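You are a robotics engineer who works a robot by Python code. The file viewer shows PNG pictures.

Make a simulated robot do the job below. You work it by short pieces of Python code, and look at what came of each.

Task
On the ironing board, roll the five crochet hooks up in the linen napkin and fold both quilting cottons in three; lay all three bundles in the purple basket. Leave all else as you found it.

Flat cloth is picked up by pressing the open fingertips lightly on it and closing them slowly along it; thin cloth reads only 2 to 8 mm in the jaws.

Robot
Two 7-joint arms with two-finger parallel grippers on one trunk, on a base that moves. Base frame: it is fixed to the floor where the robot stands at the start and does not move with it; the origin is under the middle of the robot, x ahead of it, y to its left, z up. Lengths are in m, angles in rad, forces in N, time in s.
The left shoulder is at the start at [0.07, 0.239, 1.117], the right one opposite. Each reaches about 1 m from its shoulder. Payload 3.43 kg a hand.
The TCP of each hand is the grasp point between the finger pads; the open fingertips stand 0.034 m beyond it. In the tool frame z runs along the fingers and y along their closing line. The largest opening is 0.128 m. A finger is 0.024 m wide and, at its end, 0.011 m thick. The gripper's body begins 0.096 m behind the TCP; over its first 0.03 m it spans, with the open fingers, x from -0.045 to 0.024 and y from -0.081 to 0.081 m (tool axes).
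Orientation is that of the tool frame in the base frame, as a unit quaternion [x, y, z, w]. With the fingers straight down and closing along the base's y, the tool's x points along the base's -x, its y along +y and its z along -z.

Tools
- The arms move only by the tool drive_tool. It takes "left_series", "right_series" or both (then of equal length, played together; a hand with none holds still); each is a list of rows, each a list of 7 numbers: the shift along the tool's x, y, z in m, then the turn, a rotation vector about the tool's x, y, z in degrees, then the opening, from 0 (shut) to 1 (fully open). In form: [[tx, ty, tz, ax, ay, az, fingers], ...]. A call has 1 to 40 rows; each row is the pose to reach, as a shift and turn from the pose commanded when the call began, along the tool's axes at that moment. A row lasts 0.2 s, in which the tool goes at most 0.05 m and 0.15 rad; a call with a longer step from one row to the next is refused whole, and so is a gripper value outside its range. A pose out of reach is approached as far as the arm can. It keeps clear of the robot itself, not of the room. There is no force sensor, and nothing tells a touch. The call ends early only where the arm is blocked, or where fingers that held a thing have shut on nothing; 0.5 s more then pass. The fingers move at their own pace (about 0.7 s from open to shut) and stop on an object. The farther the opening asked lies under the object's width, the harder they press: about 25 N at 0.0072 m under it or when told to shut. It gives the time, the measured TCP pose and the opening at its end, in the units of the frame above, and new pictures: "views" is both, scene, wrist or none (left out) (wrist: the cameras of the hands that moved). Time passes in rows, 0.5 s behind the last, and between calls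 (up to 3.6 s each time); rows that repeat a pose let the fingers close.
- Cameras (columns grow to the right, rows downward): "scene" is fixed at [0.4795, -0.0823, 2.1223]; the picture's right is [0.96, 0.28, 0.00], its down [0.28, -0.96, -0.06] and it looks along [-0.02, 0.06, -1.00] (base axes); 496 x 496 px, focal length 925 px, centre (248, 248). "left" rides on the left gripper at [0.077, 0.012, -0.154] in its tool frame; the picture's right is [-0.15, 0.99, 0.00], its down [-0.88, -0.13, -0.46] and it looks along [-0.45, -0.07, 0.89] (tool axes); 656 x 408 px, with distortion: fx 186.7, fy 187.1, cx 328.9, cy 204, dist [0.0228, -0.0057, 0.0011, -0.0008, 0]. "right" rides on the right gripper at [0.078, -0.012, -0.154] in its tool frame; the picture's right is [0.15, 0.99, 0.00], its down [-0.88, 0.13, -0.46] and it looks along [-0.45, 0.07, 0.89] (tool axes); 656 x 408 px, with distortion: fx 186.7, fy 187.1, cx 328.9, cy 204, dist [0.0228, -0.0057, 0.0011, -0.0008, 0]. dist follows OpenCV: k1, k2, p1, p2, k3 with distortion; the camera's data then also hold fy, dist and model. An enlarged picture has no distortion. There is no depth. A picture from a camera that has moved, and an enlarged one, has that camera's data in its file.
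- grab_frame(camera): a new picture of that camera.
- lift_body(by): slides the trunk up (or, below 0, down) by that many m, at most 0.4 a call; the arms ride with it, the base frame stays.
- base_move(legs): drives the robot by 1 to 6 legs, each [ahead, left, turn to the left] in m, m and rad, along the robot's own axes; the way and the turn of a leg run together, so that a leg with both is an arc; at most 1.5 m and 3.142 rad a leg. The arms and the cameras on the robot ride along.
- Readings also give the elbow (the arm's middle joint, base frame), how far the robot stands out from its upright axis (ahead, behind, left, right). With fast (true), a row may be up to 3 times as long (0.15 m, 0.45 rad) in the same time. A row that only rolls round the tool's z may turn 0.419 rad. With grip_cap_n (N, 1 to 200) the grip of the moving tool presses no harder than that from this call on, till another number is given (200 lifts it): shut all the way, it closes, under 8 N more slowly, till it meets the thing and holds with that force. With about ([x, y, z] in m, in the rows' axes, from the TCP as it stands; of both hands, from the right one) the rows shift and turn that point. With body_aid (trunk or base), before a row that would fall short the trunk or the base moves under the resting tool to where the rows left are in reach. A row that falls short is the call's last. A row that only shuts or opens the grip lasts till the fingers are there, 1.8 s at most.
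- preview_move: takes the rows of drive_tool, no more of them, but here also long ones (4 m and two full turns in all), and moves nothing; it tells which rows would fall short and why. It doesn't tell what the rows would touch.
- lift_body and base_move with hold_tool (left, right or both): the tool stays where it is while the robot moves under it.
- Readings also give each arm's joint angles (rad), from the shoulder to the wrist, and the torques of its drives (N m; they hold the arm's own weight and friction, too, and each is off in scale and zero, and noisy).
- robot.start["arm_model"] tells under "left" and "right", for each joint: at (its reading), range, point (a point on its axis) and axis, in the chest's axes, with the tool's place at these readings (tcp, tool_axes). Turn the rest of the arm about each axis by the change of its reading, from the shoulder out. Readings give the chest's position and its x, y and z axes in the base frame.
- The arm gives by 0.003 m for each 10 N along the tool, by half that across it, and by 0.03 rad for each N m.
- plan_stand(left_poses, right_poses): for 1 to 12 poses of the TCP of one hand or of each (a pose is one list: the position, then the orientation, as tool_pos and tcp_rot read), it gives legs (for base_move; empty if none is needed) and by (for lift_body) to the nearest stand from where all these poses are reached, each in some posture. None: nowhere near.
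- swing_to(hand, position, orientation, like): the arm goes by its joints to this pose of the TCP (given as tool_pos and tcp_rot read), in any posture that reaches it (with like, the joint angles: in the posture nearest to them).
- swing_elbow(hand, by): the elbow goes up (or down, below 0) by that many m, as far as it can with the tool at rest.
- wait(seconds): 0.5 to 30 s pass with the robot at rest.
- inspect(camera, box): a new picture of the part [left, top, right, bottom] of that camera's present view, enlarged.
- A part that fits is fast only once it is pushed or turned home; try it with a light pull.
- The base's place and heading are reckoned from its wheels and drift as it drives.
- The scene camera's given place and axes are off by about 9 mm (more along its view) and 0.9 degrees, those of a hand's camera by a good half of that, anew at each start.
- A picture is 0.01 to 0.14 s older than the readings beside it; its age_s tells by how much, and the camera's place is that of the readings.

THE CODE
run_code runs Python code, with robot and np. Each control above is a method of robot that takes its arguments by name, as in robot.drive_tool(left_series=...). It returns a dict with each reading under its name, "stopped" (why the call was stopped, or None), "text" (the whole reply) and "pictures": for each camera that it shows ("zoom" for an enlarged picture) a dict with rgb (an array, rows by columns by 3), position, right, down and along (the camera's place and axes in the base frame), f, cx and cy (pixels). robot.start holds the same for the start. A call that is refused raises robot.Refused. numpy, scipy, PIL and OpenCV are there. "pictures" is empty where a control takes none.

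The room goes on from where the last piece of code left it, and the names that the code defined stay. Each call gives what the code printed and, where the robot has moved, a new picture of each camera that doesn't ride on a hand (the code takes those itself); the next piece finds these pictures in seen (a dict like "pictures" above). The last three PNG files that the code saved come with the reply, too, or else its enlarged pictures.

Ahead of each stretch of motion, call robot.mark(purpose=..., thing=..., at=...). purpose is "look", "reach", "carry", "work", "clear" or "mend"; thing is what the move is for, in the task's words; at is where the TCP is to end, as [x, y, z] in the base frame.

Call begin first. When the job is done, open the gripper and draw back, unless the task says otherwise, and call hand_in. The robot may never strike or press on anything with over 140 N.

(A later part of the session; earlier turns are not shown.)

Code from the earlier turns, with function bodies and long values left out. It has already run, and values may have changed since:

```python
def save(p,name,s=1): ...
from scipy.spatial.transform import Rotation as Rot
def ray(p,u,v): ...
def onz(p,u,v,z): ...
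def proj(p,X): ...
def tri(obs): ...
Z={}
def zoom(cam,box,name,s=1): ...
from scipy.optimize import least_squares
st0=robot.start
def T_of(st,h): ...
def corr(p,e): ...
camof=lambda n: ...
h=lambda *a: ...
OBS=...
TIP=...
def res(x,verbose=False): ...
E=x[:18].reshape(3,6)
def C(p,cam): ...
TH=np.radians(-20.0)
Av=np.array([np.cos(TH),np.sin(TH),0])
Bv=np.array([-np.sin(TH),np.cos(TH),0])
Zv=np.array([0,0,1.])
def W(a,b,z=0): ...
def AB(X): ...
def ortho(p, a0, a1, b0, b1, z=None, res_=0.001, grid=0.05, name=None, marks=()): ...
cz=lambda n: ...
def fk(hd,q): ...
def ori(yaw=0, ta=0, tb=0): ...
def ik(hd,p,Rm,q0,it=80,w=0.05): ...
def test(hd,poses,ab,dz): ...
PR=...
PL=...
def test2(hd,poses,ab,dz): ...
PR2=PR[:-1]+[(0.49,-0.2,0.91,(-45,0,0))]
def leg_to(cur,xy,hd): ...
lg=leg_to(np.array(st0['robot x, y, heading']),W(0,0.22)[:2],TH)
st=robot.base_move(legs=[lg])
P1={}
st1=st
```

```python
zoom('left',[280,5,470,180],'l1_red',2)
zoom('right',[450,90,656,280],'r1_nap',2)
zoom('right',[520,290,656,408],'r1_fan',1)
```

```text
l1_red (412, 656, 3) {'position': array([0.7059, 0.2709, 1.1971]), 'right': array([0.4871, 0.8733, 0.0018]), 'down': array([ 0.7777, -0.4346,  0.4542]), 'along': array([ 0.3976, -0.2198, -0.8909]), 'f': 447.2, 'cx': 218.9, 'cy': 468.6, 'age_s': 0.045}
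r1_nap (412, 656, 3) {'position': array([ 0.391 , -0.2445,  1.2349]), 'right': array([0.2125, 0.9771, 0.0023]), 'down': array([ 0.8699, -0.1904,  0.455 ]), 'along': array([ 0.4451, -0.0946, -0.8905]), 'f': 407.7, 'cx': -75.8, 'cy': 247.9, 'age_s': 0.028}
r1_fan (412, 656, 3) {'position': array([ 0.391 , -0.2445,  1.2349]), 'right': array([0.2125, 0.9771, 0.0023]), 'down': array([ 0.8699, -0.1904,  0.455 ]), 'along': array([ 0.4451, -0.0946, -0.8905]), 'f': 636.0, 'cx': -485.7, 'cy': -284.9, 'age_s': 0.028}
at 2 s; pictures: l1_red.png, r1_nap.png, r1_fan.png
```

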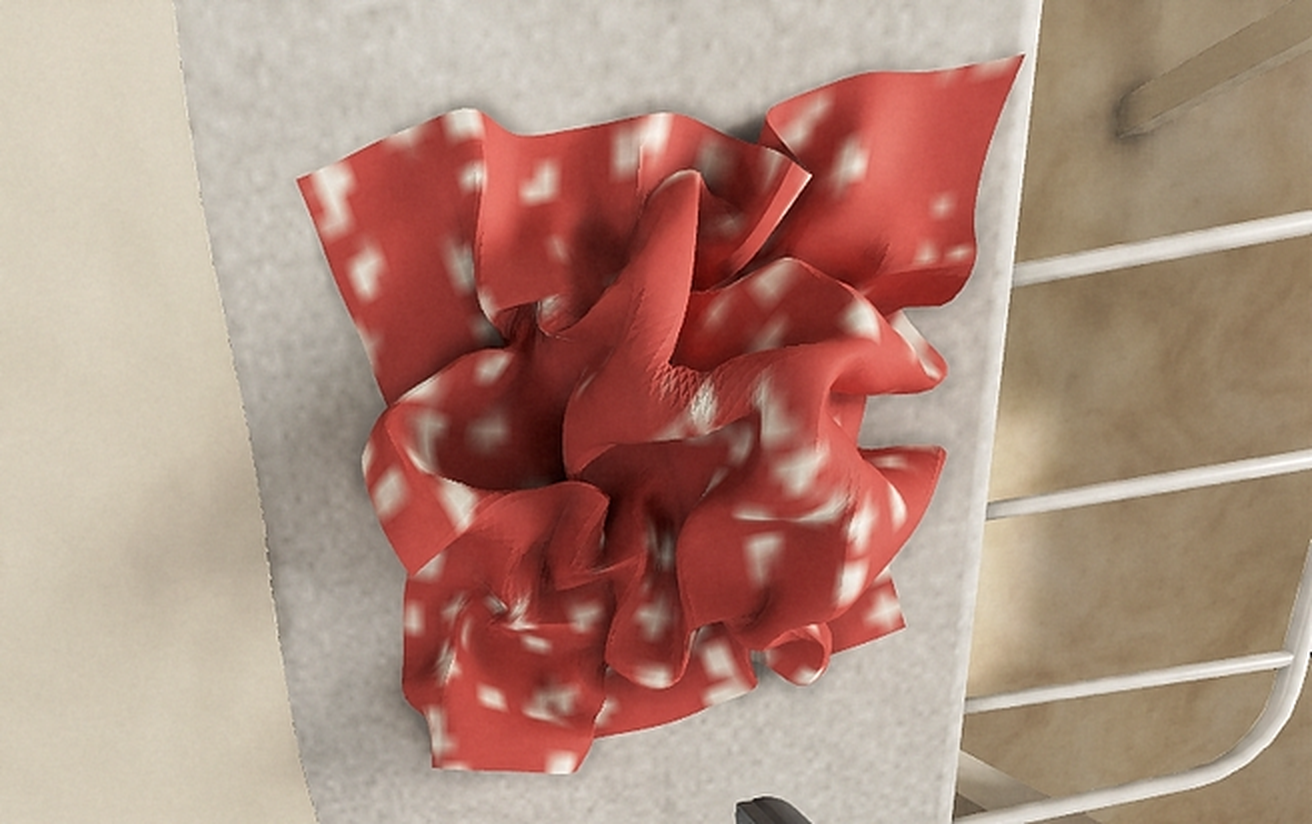

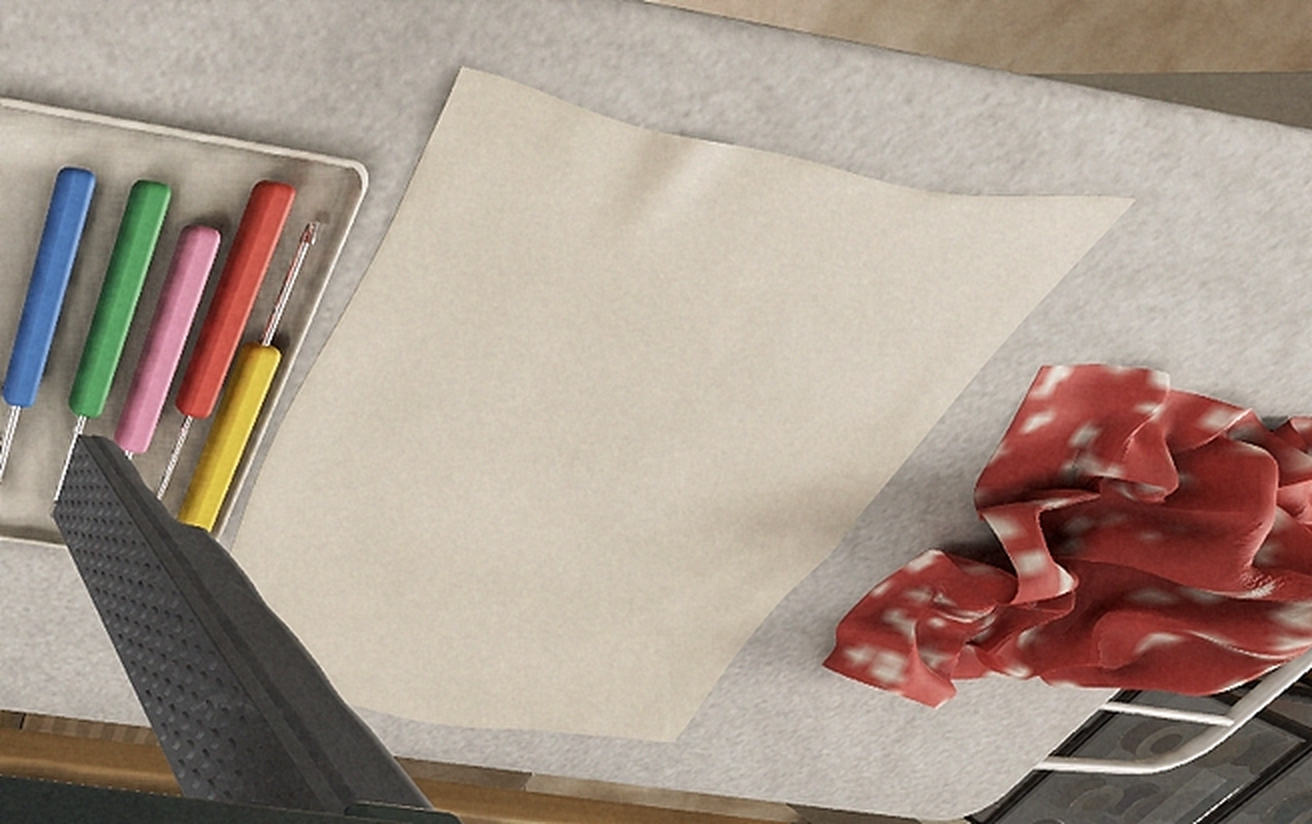

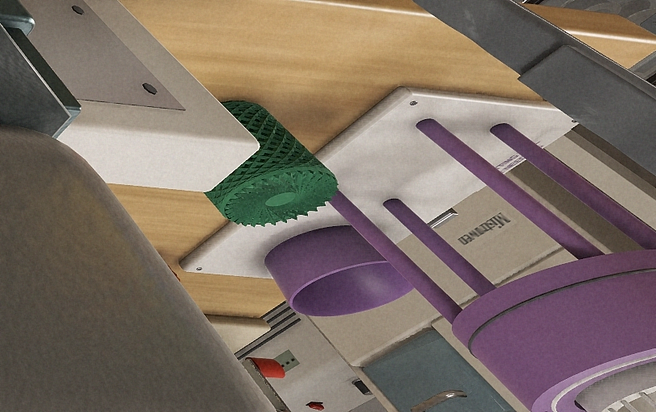

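```python
OBS['napA']+=[('r1_tray',*h(1072,62)),('l1_nap',*h(168,88))]
OBS['napB']+=[('r1_nap',*h(1137,198))]
OBS['napD']+=[('l1_nap',*h(606,797))]
OBS['napC']=[('l_nap',*h(917,765)),('l1_nap',*h(1125,729)),('r1_nap',*h(677,742))]
OBS['redc']+=[('l1_red',*h(297,179)),('r1_nap',*h(1041,366))]
OBS['red2']=[('l_desk',*h(405,717)),('r_desk',*h(1060,531)),('l1_red',*h(1025,54))]
OBS['blue1']+=[('r1_basket',*h(873,395))]
OBS['blue2']+=[('r1_tray',*h(185,751)),('l1_nap',*h(223,747))]
OBS['blue3']+=[('r1_tray',*h(257,307))]
OBS['bluetip']+=[('r1_tray',*h(384,709)),('l1_nap',*h(244,686))]
OBS['bluej']+=[('r1_tray',*h(421,559)),('l1_nap',*h(162,582))]
OBS['greenj']+=[('r1_tray',*h(518,574)),('l1_nap',*h(223,573))]
OBS['yelj']+=[('r1_tray',*h(786,469)),('l1_nap',*h(280,448))]
OBS['redj']=[('s_tray',312,184),('r1_tray',*h(675,574)),('l1_nap',*h(302,541)),('l_tray',*h(393,532))]
OBS['pinkj']=[('s_tray',319,236),('r1_tray',*h(586,626)),('l1_nap',*h(292,593)),('l_tray',*h(350,572))]
names=list(OBS); flat=['napA','napB','napD','napC']
TIP=[t for t in TIP if not (t[3]=='right' and t[4]==-1 and t[5]==-1)]
c0=np.array([0.45,0.1,0])
def shiftcam(p,g):
    q=dict(p); Rz=Rot.from_rotvec([0,0,g[2]]).as_matrix()
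    q['position']=Rz@(p['position']-c0)+c0+[g[0],g[1],0]
    for k in ('right','down','along'): q[k]=Rz@p[k]
    return q
def camx(n,E,g):
    p=corr(Z[n],E[camof(n)])
    return shiftcam(p,g) if (n[0] in 'lr' and n[1]=='_') else p
def res(x,verbose=False):
    E=x[:18].reshape(3,6); w,tz,zb=x[18:21]; g=x[21:24]; X=x[24:].reshape(-1,3); r=[]; cc={}
    for k,Xi in zip(names,X):
        for n,u,v in OBS[k]:
            if n not in cc: cc[n]=camx(n,E,g)
            d=(proj(cc[n],Xi)-[u,v]); r+=list(d/0.6)
            if verbose and np.abs(d).max()>0.9: print(k,n,d)
        if k in flat: r.append((Xi[2]-zb)/0.0015)
    for n,u,v,hd,sx,sy in TIP:
        pp,RR=T_of(st0,hd); Xi=pp+RR@np.array([sx*w,sy*0.064,tz])
        d=proj(corr(Z[n],E[camof(n)]),Xi)-[u,v]; r+=list(d/1.5)
        if verbose: print(n,d)
    r+=list(E[0,:3]/[.01,.01,.012])+list(E[0,3:]/0.012)
    for i in (1,2): r+=list(E[i,:3]/0.004)+list(E[i,3:]/0.007)
    r+=[(w-0.011)/0.003,(tz-0.034)/0.001]+list(g/0.01)
    return np.array(r)
x0=np.r_[E.ravel(),0.011,0.034,0.877,0,0,0,np.concatenate([tri([(cz(n),u,v) for n,u,v in OBS[k]])[0] for k in names])]
sol=least_squares(res,x0,loss='soft_l1'); x=sol.x; res(x,True)
E=x[:18].reshape(3,6); G=x[21:24]; print(E,x[18:24]); 
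cov=np.linalg.inv(sol.jac.T@sol.jac); print(np.sqrt(np.diag(cov))[:24])
LM={}
for k,Xi in zip(names,x[24:].reshape(-1,3)): print(k,AB(Xi)); LM[k]=Xi
cz=lambda n: camx(n,E,G)
X,e=tri([(cz('r1_basket'),*h(562,766)),(cz('r_basket'),245,253)]);print('basket far-left rim',AB(X),e)
X,e=tri([(cz('r1_basket'),*h(272,727)),(cz('r_basket'),12,153)]);print('basket far-right rim',AB(X),e)
X,e=tri([(cz('r1_basket'),*h(368,690)),(cz('r_basket'),102,150)]);print('basket floor corner',AB(X),e)
X,e=tri([(cz('r1_basket'),*h(653,735)),(cz('r_basket'),311,265)]);print('stand corner',AB(X),e)
X,e=tri([(cz('r1_tray'),*h(926,210)),(cz('s_tray'),193,33),(cz('l1_nap'),*h(152,234))]);print('tray rim',AB(X),e)
X,e=tri([(cz('r1_tray'),*h(226,720)),(cz('s_tray'),284,435),(cz('l1_nap'),*h(190,723))]);print('tray rim',AB(X),e)
```

```text
bluej r1_tray [ 0.9032 -0.8655]
greenj l1_nap [-1.2251  0.4014]
yelj l_tray [-0.2031 -1.2336]
red2 l_desk [1.8768 0.3103]
l_tips [ 1.1427 -1.2217]
l_tips [-0.709  -0.9047]
l_tips [-0.62   -0.0249]
l_tips [0.2654 2.5339]
r_tips [-0.4632  0.6792]
r_tips [ 0.0123 -0.0372]
r_tips [ 0.5982 -0.3435]
[[ 0.001   0.0159 -0.0016 -0.0107 -0.0005  0.0217]
 [-0.0006 -0.0054  0.0004 -0.0007 -0.0077 -0.0011]
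 [ 0.0082 -0.001   0.0007  0.0043  0.003  -0.0072]] [ 0.0113  0.0338  0.8778 -0.0001 -0.0049 -0.0072]
[0.0068 0.0072 0.0016 0.0058 0.0055 0.0017 0.0006 0.0009 0.0011 0.0035 0.0023 0.0012 0.0005 0.0007 0.0012 0.0026 0.0022 0.0015 0.0002 0.001  0.0015
 0.0003 0.0003 0.0008]
napA [0.4097 0.1466 0.878 ]
napB [0.4156 0.4483 0.877 ]
napD [0.7134 0.1346 0.878 ]
redc [0.4855 0.4677 0.8761]
blue1 [ 0.4749 -0.2198  0.8792]
blue2 [ 0.6507 -0.0553  0.8775]
blue3 [ 0.5024 -0.0562  0.8756]
bluetip [0.6189 0.0054 0.8901]
bluej [0.5663 0.0061 0.8885]
greenj [0.567  0.0369 0.8884]
yelj [0.5237 0.1066 0.8882]
napC [0.7183 0.4355 0.8783]
red2 [0.4925 0.6617 0.8803]
redj [0.5605 0.0853 0.8881]
pinkj [0.5811 0.0627 0.8886]
basket far-left rim [ 0.7403 -0.4485  0.8621] [0.0001, 0.0001]
basket far-right rim [ 0.7832 -0.7219  0.7999] [0.0003, 0.0003]
basket floor corner [ 0.7249 -0.6118  0.8205] [0.0014, 0.0014]
stand corner [ 0.7681 -0.4508  0.7728] [0.0014, 0.0014]
tray rim [0.4504 0.1178 0.8888] [0.0008, 0.0012, 0.0005]
tray rim [ 0.6319 -0.0446  0.8873] [0.0002, 0.001, 0.0012]
at 2 s; pictures: none, as the robot has not moved
```

```python
TH=np.radians(-20.4)
Av=np.array([np.cos(TH),np.sin(TH),0]);Bv=np.array([-np.sin(TH),np.cos(TH),0]); R0=np.stack([-Av,Bv,-Zv],1)
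for k in LM: print(k,AB(LM[k]))
ortho(cz('s_tray'),0.44,0.65,-0.05,0.14,z=0.8885,res_=0.0002,grid=0.01,name='o1.png')
ortho(cz('r1_tray'),0.44,0.65,-0.05,0.14,z=0.8885,res_=0.0002,grid=0.01,name='o2.png')
ortho(cz('l_tray'),0.44,0.65,-0.05,0.14,z=0.8885,res_=0.0002,grid=0.01,name='o3.png')
```

```text
napA [0.4087 0.1495 0.878 ]
napB [0.4125 0.4512 0.877 ]
napD [0.7124 0.1396 0.878 ]
redc [0.4823 0.471  0.8761]
blue1 [ 0.4764 -0.2165  0.8792]
blue2 [ 0.651  -0.0508  0.8775]
blue3 [ 0.5028 -0.0527  0.8756]
bluetip [0.6188 0.0097 0.8901]
bluej [0.5662 0.0101 0.8885]
greenj [0.5667 0.0409 0.8884]
yelj [0.5229 0.1103 0.8882]
napC [0.7152 0.4405 0.8783]
red2 [0.4878 0.6651 0.8803]
redj [0.5599 0.0892 0.8881]
pinkj [0.5807 0.0667 0.8886]
at 2 s; pictures: o1.png, o2.png, o3.png
```

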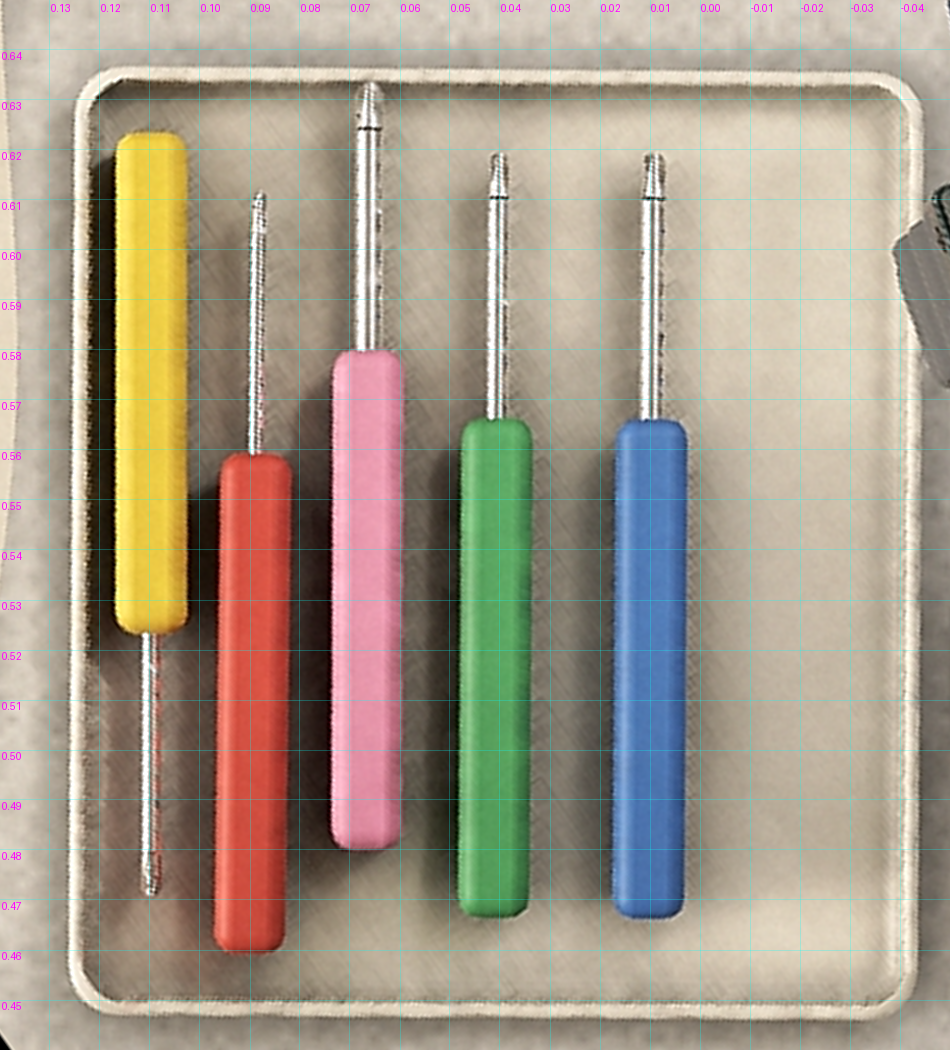

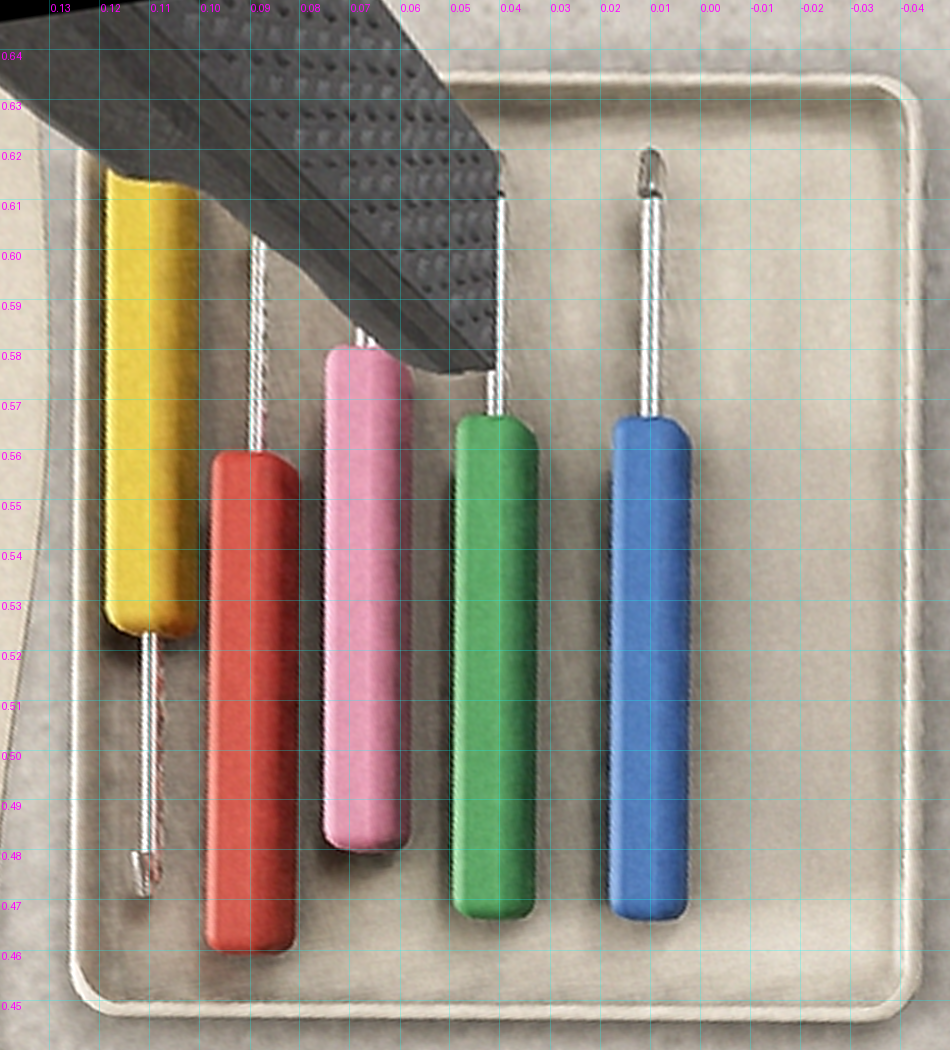

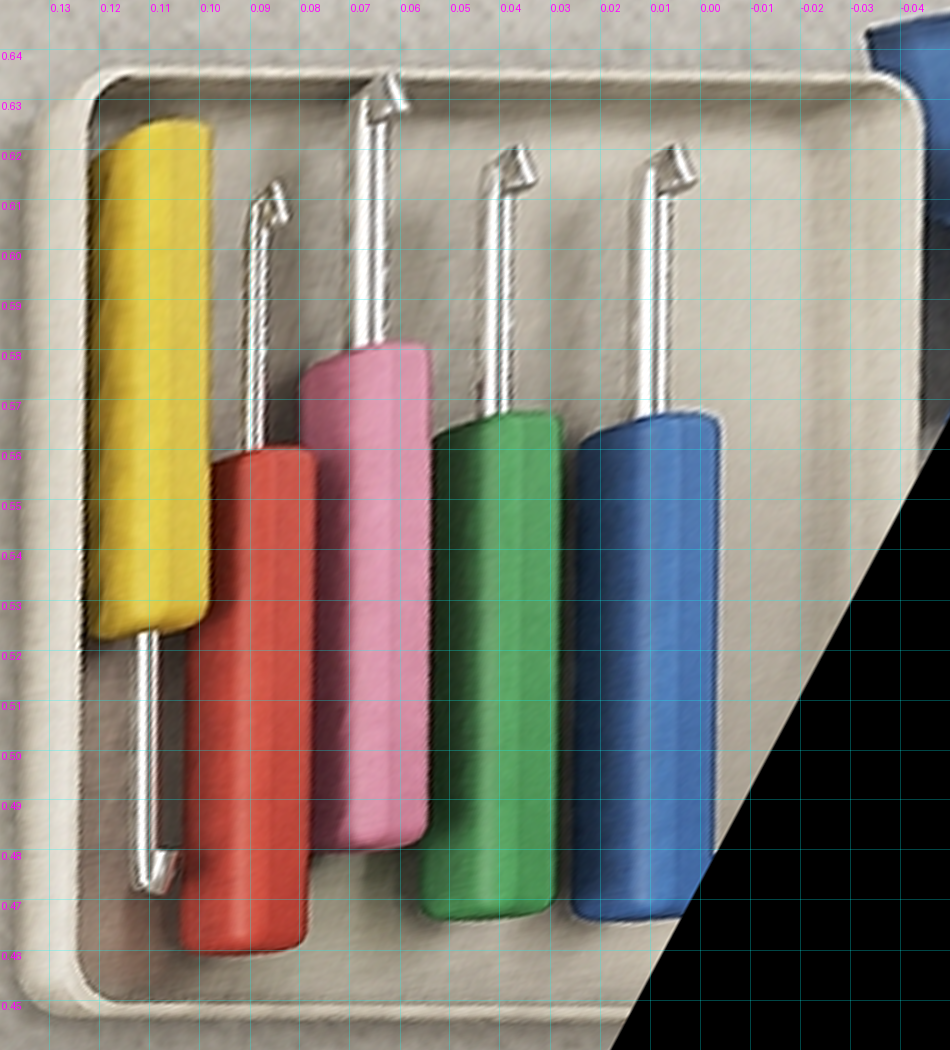

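```python
from scipy.spatial.transform import Slerp
CMD={}
def sync(st,hs=('left','right')):
    for hd in hs:
        p,Rm=T_of(st,hd); CMD[hd]=[p,Rm,min(0.128,st[hd+'_finger_gap']) if hd not in CMD else CMD[hd][2]]
sync(st1)
TIPZ=0.034
def wp(a,b,z,o=(0,0,0),g=None,n=None,v=0.04):
    Rm=o if isinstance(o,np.ndarray) else ori(*o)
    return dict(tip=W(a,b,z),R=Rm,g=g,n=n,v=v)
def nrows(c,w):
    tip0=c[0]+c[1][:,2]*TIPZ
    d=max(np.linalg.norm(w['tip']-tip0),np.linalg.norm(w['tip']-w['R'][:,2]*TIPZ-c[0]))
    rv=Rot.from_matrix(c[1].T@w['R']).as_rotvec(); an=np.linalg.norm(rv)
    return max(w['n'] or 1,int(np.ceil(d/w['v']-1e-6)),int(np.ceil(an/0.14)))
def expand(paths):
    hs=list(paths); cur={hd:list(CMD[hd]) for hd in hs}; out={hd:[] for hd in hs}
    for i in range(len(paths[hs[0]])):
        n=max(nrows(cur[hd],paths[hd][i]) for hd in hs)
        for hd in hs:
            w=paths[hd][i]; c=cur[hd]; tip0=c[0]+c[1][:,2]*TIPZ; rv=Rot.from_matrix(c[1].T@w['R']).as_rotvec()
            g1=c[2] if w['g'] is None else w['g']
            for k in range(1,n+1):
                s=k/n; Rm=c[1]@Rot.from_rotvec(rv*s).as_matrix(); tip=tip0+(w['tip']-tip0)*s
                out[hd].append([tip-Rm[:,2]*TIPZ,Rm,c[2]+(g1-c[2])*s])
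            cur[hd]=out[hd][-1]
    return out
def torows(hd,poses):
    p0,Rm0,_=CMD[hd]
    return [[*map(float,Rm0.T@(p-p0)),*map(float,np.degrees(Rot.from_matrix(Rm0.T@Rm).as_rotvec())),float(np.clip(g/0.128,0,1))] for p,Rm,g in poses]
def tipof(st,hd):
    p,Rm=T_of(st,hd); return AB(p+Rm[:,2]*TIPZ)
def report(st,hs):
    for hd in hs:
        p,Rm=T_of(st,hd)
        print(hd,'tip',tipof(st,hd),'err',AB(p-CMD[hd][0])*1000,'mm rot',np.degrees(Rot.from_matrix(Rm@CMD[hd][1].T).as_rotvec()).round(1),'gap',st[hd+'_finger_gap'],'\n   q',st[hd+'_joint angles'],'tau',st[hd+'_joint torques'])
    print('stopped',st['stopped'],'clock',st['clock'],'chest z',st['chest position'][2])
def go(preview=False,cap=None,aid=None,**paths):
    global st
    out=expand(paths); N=len(next(iter(out.values())))
    if preview:
        r=robot.preview_move(**{hd+'_series':torows(hd,o[:40]) for hd,o in out.items()}); print(N,'rows:',r['text'][:900]); return r
    for i in range(0,N,40):
        kw={hd+'_series':torows(hd,o[i:i+40]) for hd,o in out.items()}
        if cap is not None: kw['grip_cap_n']=cap
        if aid: kw['body_aid']=aid
        st=robot.drive_tool(**kw)
        for hd,o in out.items(): CMD[hd]=list(o[i:i+40][-1])
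        if st['stopped']: print(st['text']); break
    extra=[l for l in st['text'].split('\n') if not any(l.startswith(k) for k in st)]
    if extra: print(extra)
    report(st,paths); return st
def mark(purpose,thing,w): robot.mark(purpose=purpose,thing=thing,at=[float(v) for v in w['tip']-w['R'][:,2]*TIPZ])
def grab(cam,name=None,s=2):
    p=robot.grab_frame(camera=cam)['pictures'][cam]
    if name: save(p,name+'.png',s); Z[name]=p
    return C(p,cam)
def zoom(cam,box,name,s=2):
    p=robot.inspect(camera=cam,box=[int(v) for v in box])['pictures']['zoom']; save(p,name+'.png',s); Z[name]=p
    return C(p,cam)
def zoomat(cam,pts,name,s=2,m=6):
    p=grab(cam); uv=proj(p,np.array([W(*q) for q in pts])); H,Wd=p['rgb'].shape[:2]
    lo=np.clip(uv.min(0)-m,0,[Wd,H]); hi=np.clip(uv.max(0)+m,0,[Wd,H])
    return zoom(cam,[lo[0],lo[1],hi[0],hi[1]],name,s)
w1=wp(0.54,0.06,0.96,g=0.062); w2=wp(0.542,0.089,0.912,g=0.060,v=0.025)
mark('reach','crochet hooks (yellow, red, pink)',w2)
go(right=[w1,w2])
p=zoom('right',[260,130,400,230],'r2')
```

```text
right tip [0.5417 0.0908 0.913 ] err [-0.318   1.9173  1.    ] mm rot [-0.2  0.   0.3] gap 0.059 
   q [1.906, 0.567, -1.822, 1.972, -1.339, 1.407, -1.798] tau [25.26, -1.9, 11.7, -3.29, 0.29, 0.31, 0.02]
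stopped None clock 4.7 chest z 1.117
at 5 s; pictures: scene, r2.png
```

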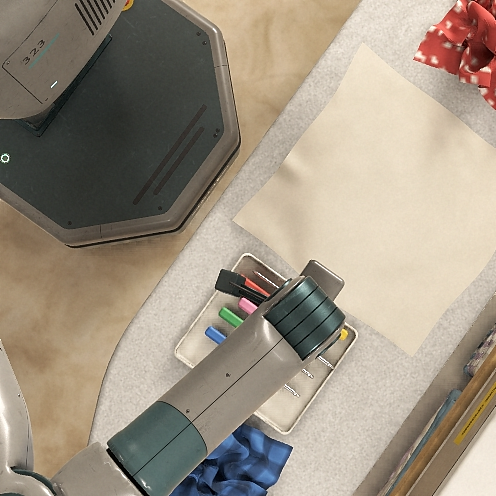

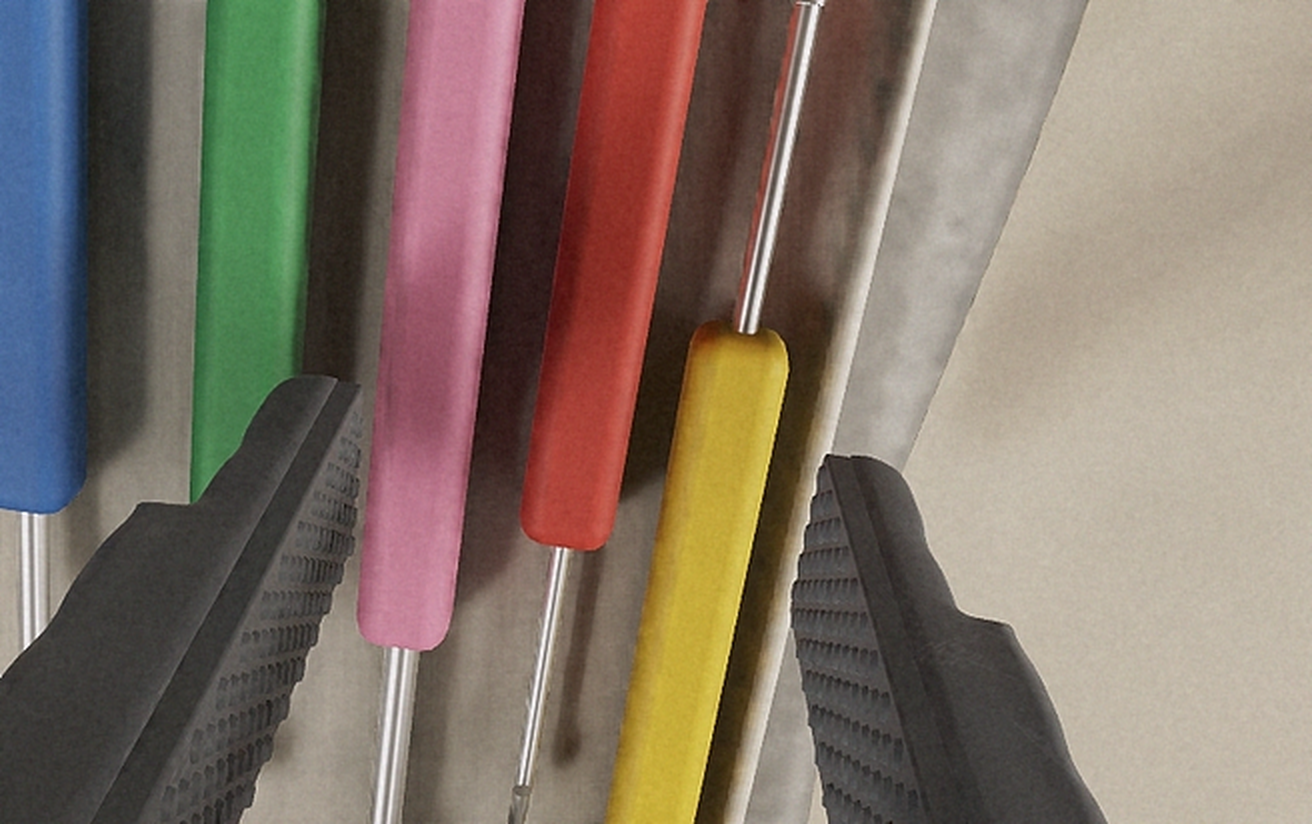

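```python
r=robot.grab_frame(camera='right'); print(r.keys()); print(r['text'])
OBS['bluej']+=[('r2',*h(34,512))];OBS['pinkj']+=[('r2',*h(402,649))];OBS['redj']+=[('r2',*h(563,548))];OBS['yelj']+=[('r2',*h(748,333))]
p=C(Z['r2'],'right')
for k in ['bluej','pinkj','redj','yelj']: print(k,proj(p,LM[k])*2,np.array(OBS[k][-1][1:])*2)
pp,RR=T_of(st,'right')
for sy,uv in ((-1,(361,384)),(1,(828,454))): print(proj(p,pp+RR@np.array([0.0113,sy*0.0295,0.0338]))*2,uv)
x0=x.copy(); sol=least_squares(res,x0,loss='soft_l1'); x=sol.x; res(x,True)
E=x[:18].reshape(3,6); G=x[21:24]; print(E,x[18:24]); 
for k,Xi in zip(names,x[24:].reshape(-1,3)): print(k,AB(Xi)); LM[k]=Xi
p=C(Z['r2'],'right')
print('green edge',AB(onz(p,*h(304,370),0.8915)),'pink edge',AB(onz(p,*h(371,420),0.8885)),'yel edge',AB(onz(p,*h(770,480),0.8915)),'rim',AB(onz(p,*h(830,420),0.8885)))
for uv in ((361,384),(828,454),(290,378)): print('finger',AB(onz(p,*h(*uv),0.913)))
```

```text
dict_keys(['stopped', 'text', 'taken', 'pictures'])
taken
bluej [ 30.4945 506.9663] [ 34. 512.]
pinkj [402.1023 645.    ] [402. 649.]
redj [563.2424 544.0824] [563. 548.]
yelj [746.0748 330.1021] [748. 333.]
[364.2854 386.0885] (361, 384)
[821.7921 452.8386] (828, 454)
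bluetip l1_nap [0.9809 0.1549]
bluej r1_tray [ 1.2169 -0.4907]
greenj l1_nap [-1.1104  0.4466]
yelj l_tray [-0.1014 -1.4005]
red2 l_desk [1.5392 0.5672]
redj l1_nap [0.0917 0.9793]
pinkj l1_nap [-0.0592  1.0022]
l_tips [ 1.1376 -1.6135]
l_tips [-0.6535 -1.2777]
l_tips [-0.6934 -0.4193]
l_tips [0.1274 2.1558]
r_tips [-0.6464  1.1855]
r_tips [0.0731 0.1996]
r_tips [ 0.6102 -0.0934]
[[ 0.0011  0.015  -0.0016 -0.0115 -0.0002  0.022 ]
 [-0.0007 -0.0058  0.0003 -0.0031 -0.0069 -0.0009]
 [ 0.0081 -0.0016  0.0007  0.0018  0.0032 -0.0067]] [ 0.0113  0.0338  0.878   0.     -0.0051 -0.0074]
napA [0.4092 0.1498 0.8777]
napB [0.4131 0.4513 0.8773]
napD [0.7129 0.1397 0.8782]
redc [0.4828 0.4711 0.8765]
blue1 [ 0.4768 -0.2164  0.8787]
blue2 [ 0.6516 -0.0506  0.8774]
blue3 [ 0.5032 -0.0525  0.8751]
bluetip [0.6193 0.0099 0.8899]
bluej [0.5668 0.0104 0.8884]
greenj [0.5672 0.0411 0.8882]
yelj [0.5233 0.1106 0.888 ]
napC [0.7156 0.4406 0.8789]
red2 [0.4885 0.6644 0.8815]
redj [0.5605 0.0893 0.888 ]
pinkj [0.5813 0.0669 0.8886]
green edge [0.5373 0.0497 0.8915] pink edge [0.5445 0.0591 0.8885] yel edge [0.5433 0.1175 0.8915] rim [0.534  0.1247 0.8885]
finger [0.5303 0.0608 0.913 ]
finger [0.5302 0.121  0.913 ]
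finger [0.5309 0.0519 0.913 ]
at 5 s; pictures: none, as the robot has not moved
```

```python
w=wp(0.542,0.0875,0.890,g=0.060,n=3)
mark('reach','crochet hooks (yellow, red, pink)',w)
go(right=[wp(0.542,0.0875,0.903,n=1),w])
p=zoom('right',[260,130,400,230],'r3')
p=zoomat('left',[(0.45,0.13,0.877),(0.64,0.0,0.93)],'l3')
```

```text
right tip [0.5417 0.0893 0.8965] err [-0.3684  2.1183  6.5   ] mm rot [-0.6  0.1  0.1] gap 0.059 
   q [1.878, 0.567, -1.834, 1.977, -1.375, 1.393, -1.789] tau [19.9, -2.5, 7.37, -3.02, 0.06, -0.13, 0.04]
stopped None clock 5.9 chest z 1.1173
at 6 s; pictures: scene, r3.png, l3.png
```

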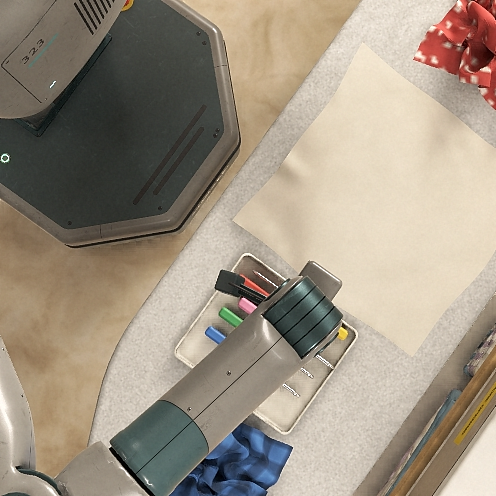

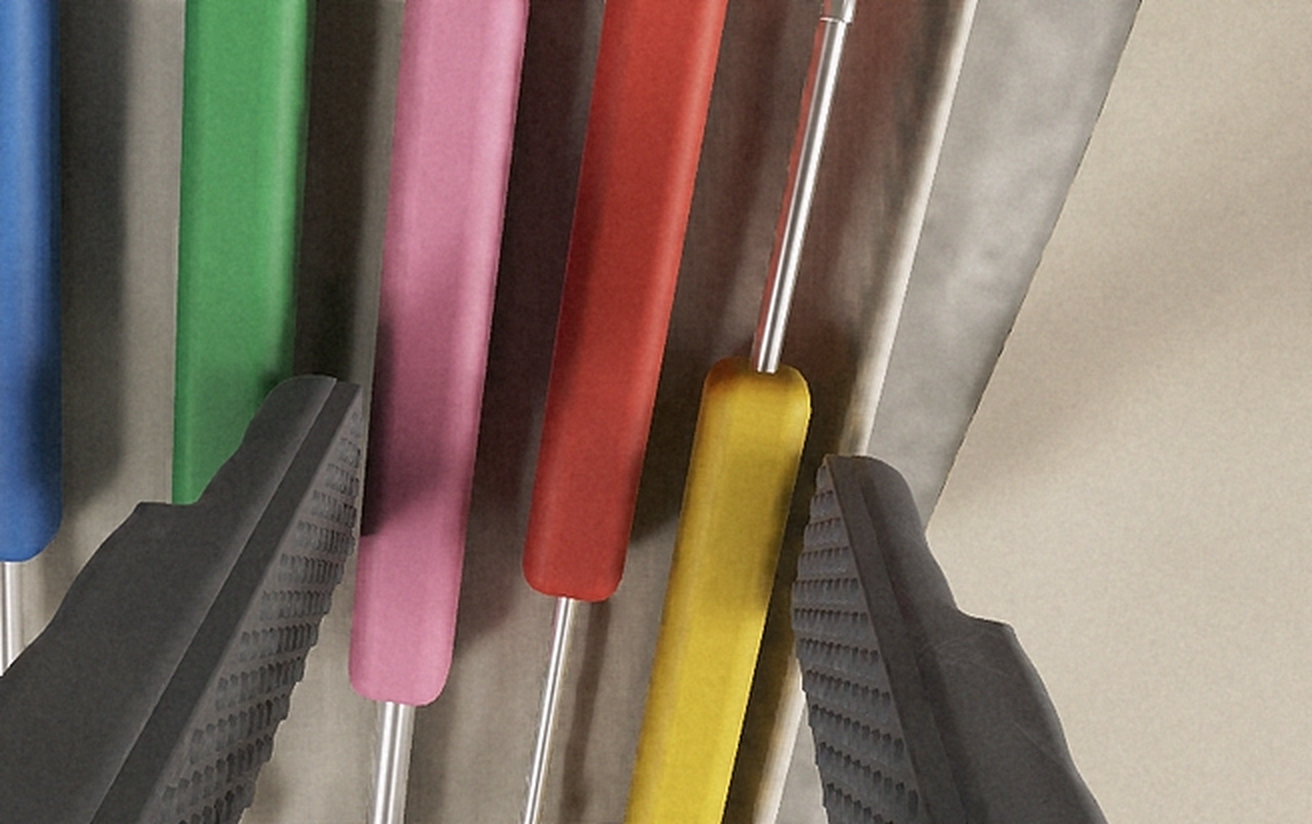

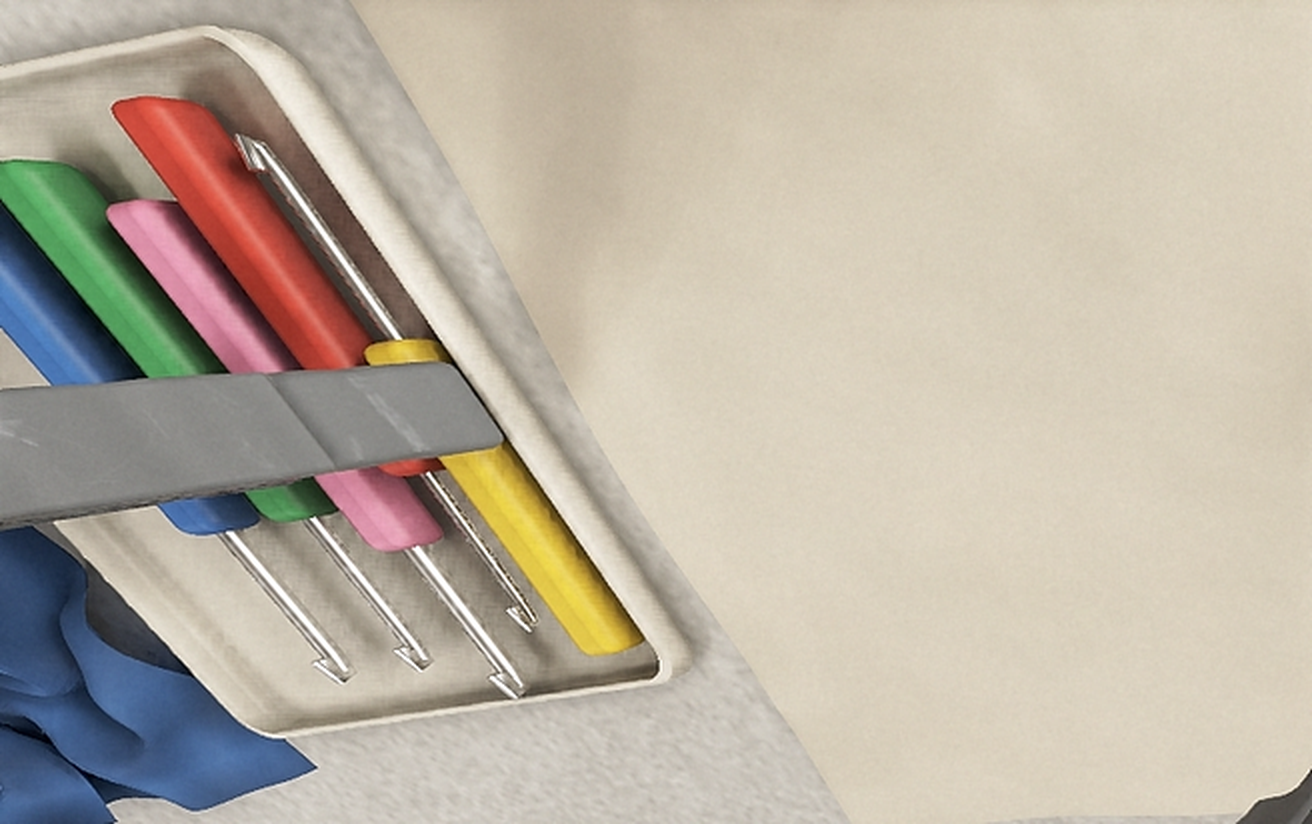

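```python
w=wp(0.542,0.0882,0.891,n=2)
mark('mend','crochet hooks (yellow, red, pink)',w)
go(right=[wp(0.542,0.0878,0.8985,n=1),wp(0.542,0.0882,0.8985,n=1),w])
p=zoom('right',[260,130,400,230],'r3')
```

```text
right tip [0.5415 0.0896 0.8968] err [-0.5667  1.6647  5.8   ] mm rot [-0.5  0.1  0.2] gap 0.0592 
   q [1.876, 0.569, -1.829, 1.979, -1.375, 1.395, -1.787] tau [21.11, -2.69, 8.31, -2.72, 0.09, 0.0, 0.08]
stopped None clock 7.1 chest z 1.1172
at 7 s; pictures: scene, r3.png
```

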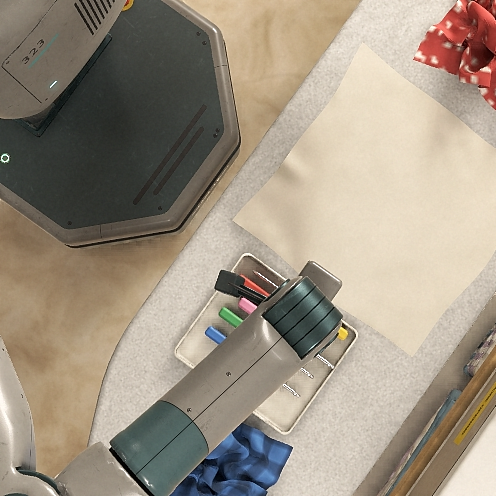

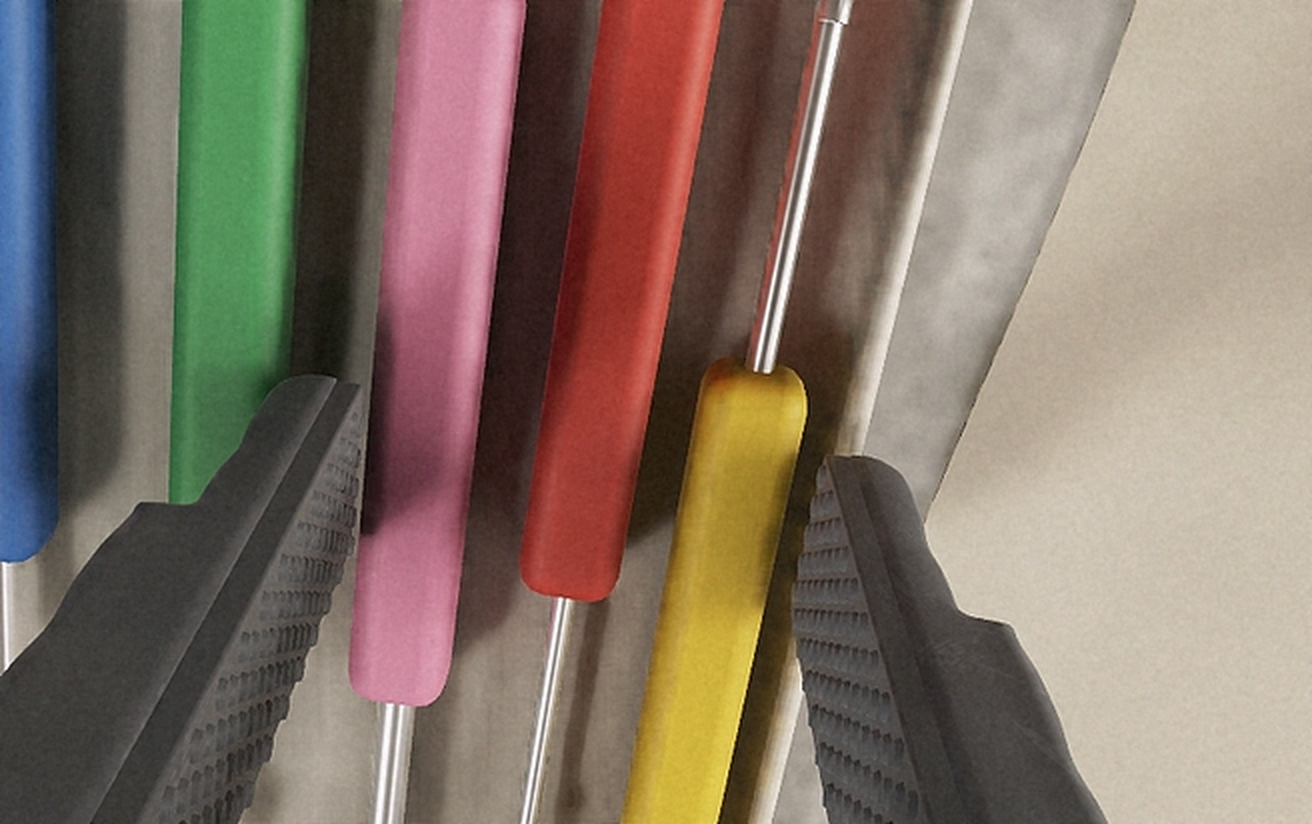

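```python
w=wp(0.542,0.0892,0.891,n=2)
mark('mend','crochet hooks (yellow, red, pink)',w)
go(right=[wp(0.542,0.0925,0.893,n=2),wp(0.542,0.0925,0.901,n=1),wp(0.542,0.0892,0.901,n=2),w])
p=zoom('right',[260,130,400,230],'r3')
```

```text
right tip [0.5415 0.0911 0.8968] err [-0.586   2.1511  5.8   ] mm rot [-0.5  0.1  0.2] gap 0.059 
   q [1.871, 0.565, -1.824, 1.977, -1.377, 1.398, -1.785] tau [21.13, -2.62, 8.3, -2.86, 0.05, 0.0, 0.08]
stopped None clock 8.8 chest z 1.1172
at 9 s; pictures: scene, r3.png
```

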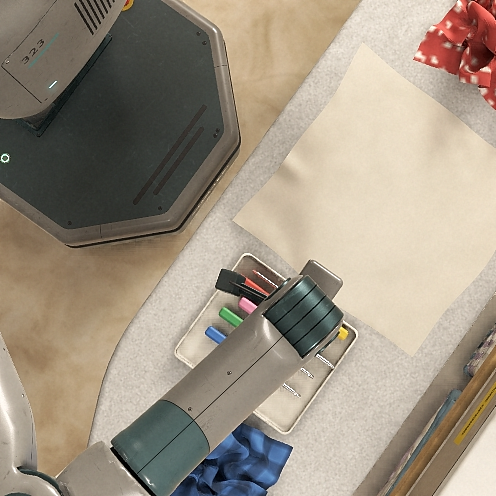

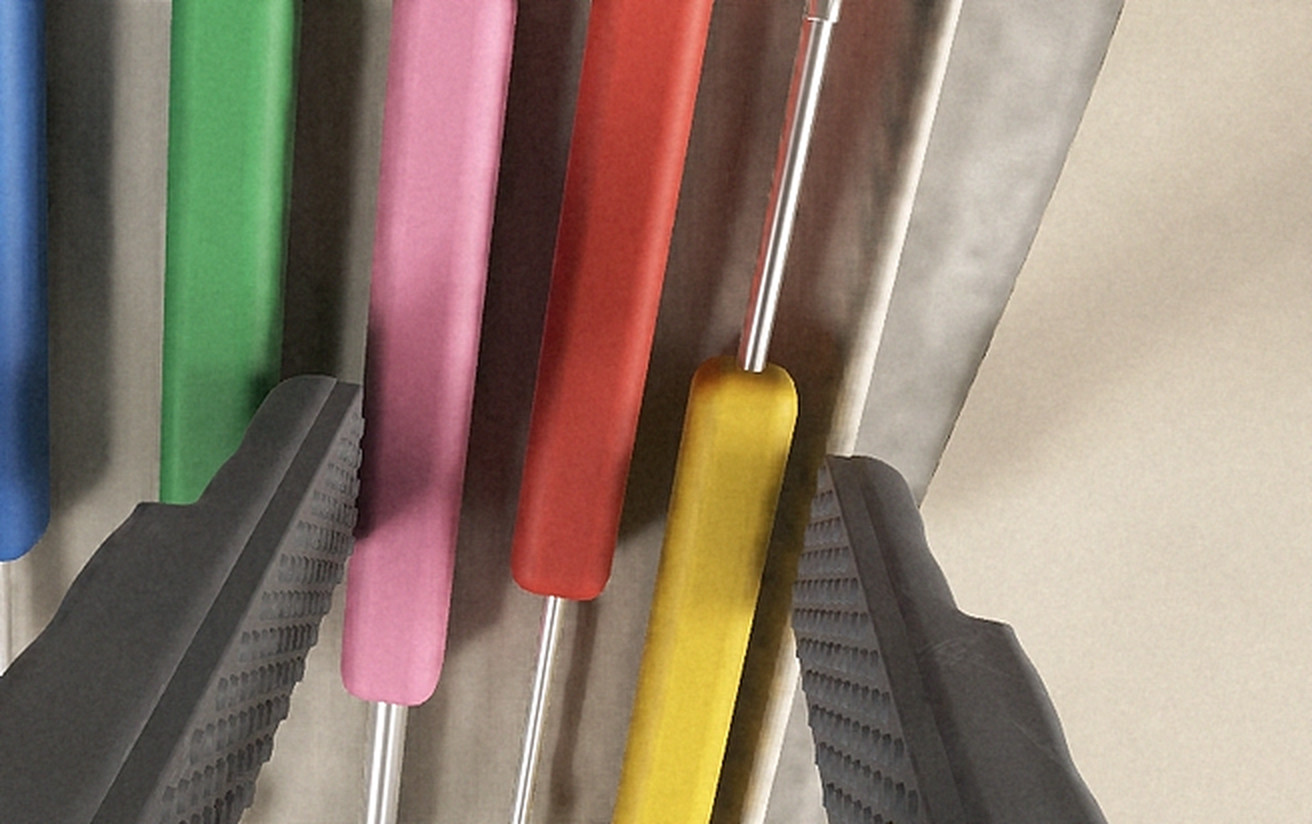

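```python
def jac(st,hd):
    q=st[hd+'_joint angles']; t,Rr_,pts,axs=fk(hd,q); Rc=np.array(st['chest axes']).T
    tip=t+Rr_[:,2]*TIPZ
    Jv=np.cross(axs,tip-pts); 
    return AB(Jv@Rc.T),AB(axs@Rc.T)
print(st['chest axes'])
Jv,Jw=jac(st,'right'); print(Jv,Jw)
dt=np.array([21.13,-2.62,8.3,-2.86,0.05,0.0,0.08])-np.array([25.26,-1.9,11.7,-3.29,0.29,0.31,0.02])
for side in (-0.035,0.035):
    F=np.array([0,0,10.]); M=np.cross([0,side,0],F); print(side,-(Jv@F+Jw@M))
print(dt)
p=C(Z['r3'],'right')
print('green',AB(onz(p,*h(162,450),0.8915)),AB(onz(p,*h(283,350),0.885)),'pink',AB(onz(p,*h(363,384),0.8885)),AB(onz(p,*h(475,400),0.8885)),'red',AB(onz(p,*h(525,450),0.8885)),AB(onz(p,*h(630,465),0.8885)))
print('finger',AB(onz(p,*h(361,384),0.8968)),AB(onz(p,*h(352,525),0.8968)),AB(onz(p,*h(828,454),0.8968)))
p=zoom('right',[285,160,335,195],'r4')
```

```text
[[0.936, -0.3521, -0.0035], [0.3521, 0.936, -0.0006], [0.0035, -0.0007, 1.0]]
[[ 0.2191 -0.0005  0.4659]
 [ 0.1074 -0.3805  0.0341]
 [ 0.0898  0.2931  0.3412]
 [-0.3736  0.0481 -0.0718]
 [-0.26    0.0558 -0.0018]
 [-0.0567 -0.264   0.0017]
 [ 0.0001  0.0001 -0.    ]] [[-0.0038 -1.      0.0008]
 [ 0.2963 -0.0019 -0.9551]
 [ 0.8047 -0.5383  0.2506]
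 [-0.1579  0.213   0.9642]
 [ 0.2078  0.9618 -0.1783]
 [-0.9777  0.21   -0.0068]
 [ 0.0053 -0.0078 -1.    ]]
-0.035 [-4.6602 -0.2372 -3.1301  0.6627  0.0911 -0.3593  0.0018]
0.035 [-4.6576 -0.4446 -3.6934  0.7732 -0.0544  0.3251 -0.0018]
[-4.13 -0.72 -3.4   0.43 -0.24 -0.31  0.06]
green [0.5454 0.0348 0.8915] [0.5313 0.0487 0.885 ] pink [0.5331 0.0601 0.8885] [0.533  0.0749 0.8885] red [0.5389 0.0823 0.8885] [0.5388 0.0966 0.8885]
finger [0.5301 0.061  0.8968] [0.5498 0.0613 0.8968] [0.53   0.1212 0.8968]
at 9 s; pictures: r4.png
```

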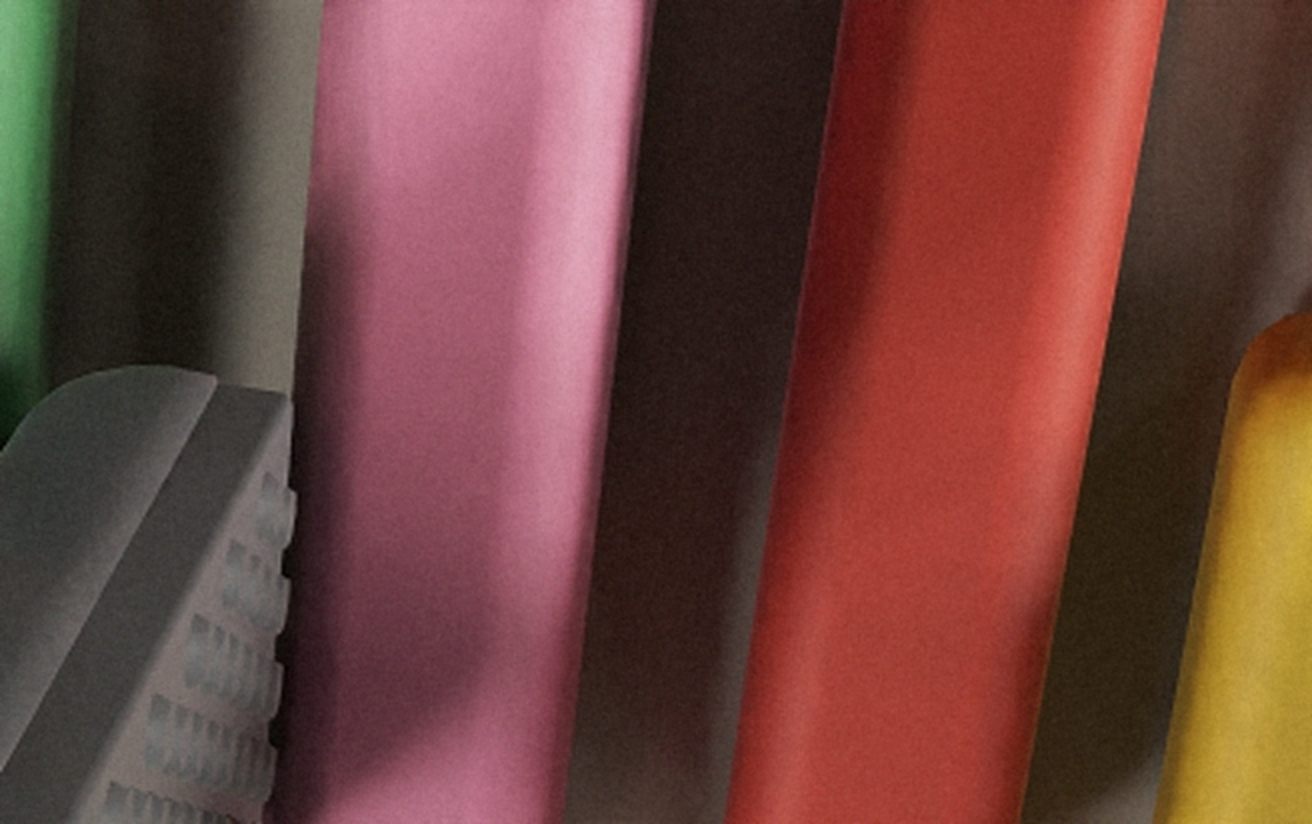

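```python
w=wp(0.582,0.0876,0.8905,g=0.064,n=2)
mark('mend','crochet hooks (yellow, red, pink)',w)
go(right=[wp(0.545,0.0888,0.903,n=1),wp(0.582,0.0876,0.904,g=0.064,n=2),wp(0.582,0.0876,0.900,n=1),w])
p=zoom('right',[260,110,400,230],'r3')
```

```text
right tip [0.5815 0.0897 0.8917] err [-0.4689  2.0267  1.2   ] mm rot [0.1 0.1 0.3] gap 0.065 
   q [1.85, 0.545, -1.827, 1.847, -1.368, 1.401, -1.894] tau [26.01, -1.37, 11.44, -3.0, 0.13, 0.21, 0.08]
stopped None clock 10.4 chest z 1.1156
at 10 s; pictures: scene, r3.png
```

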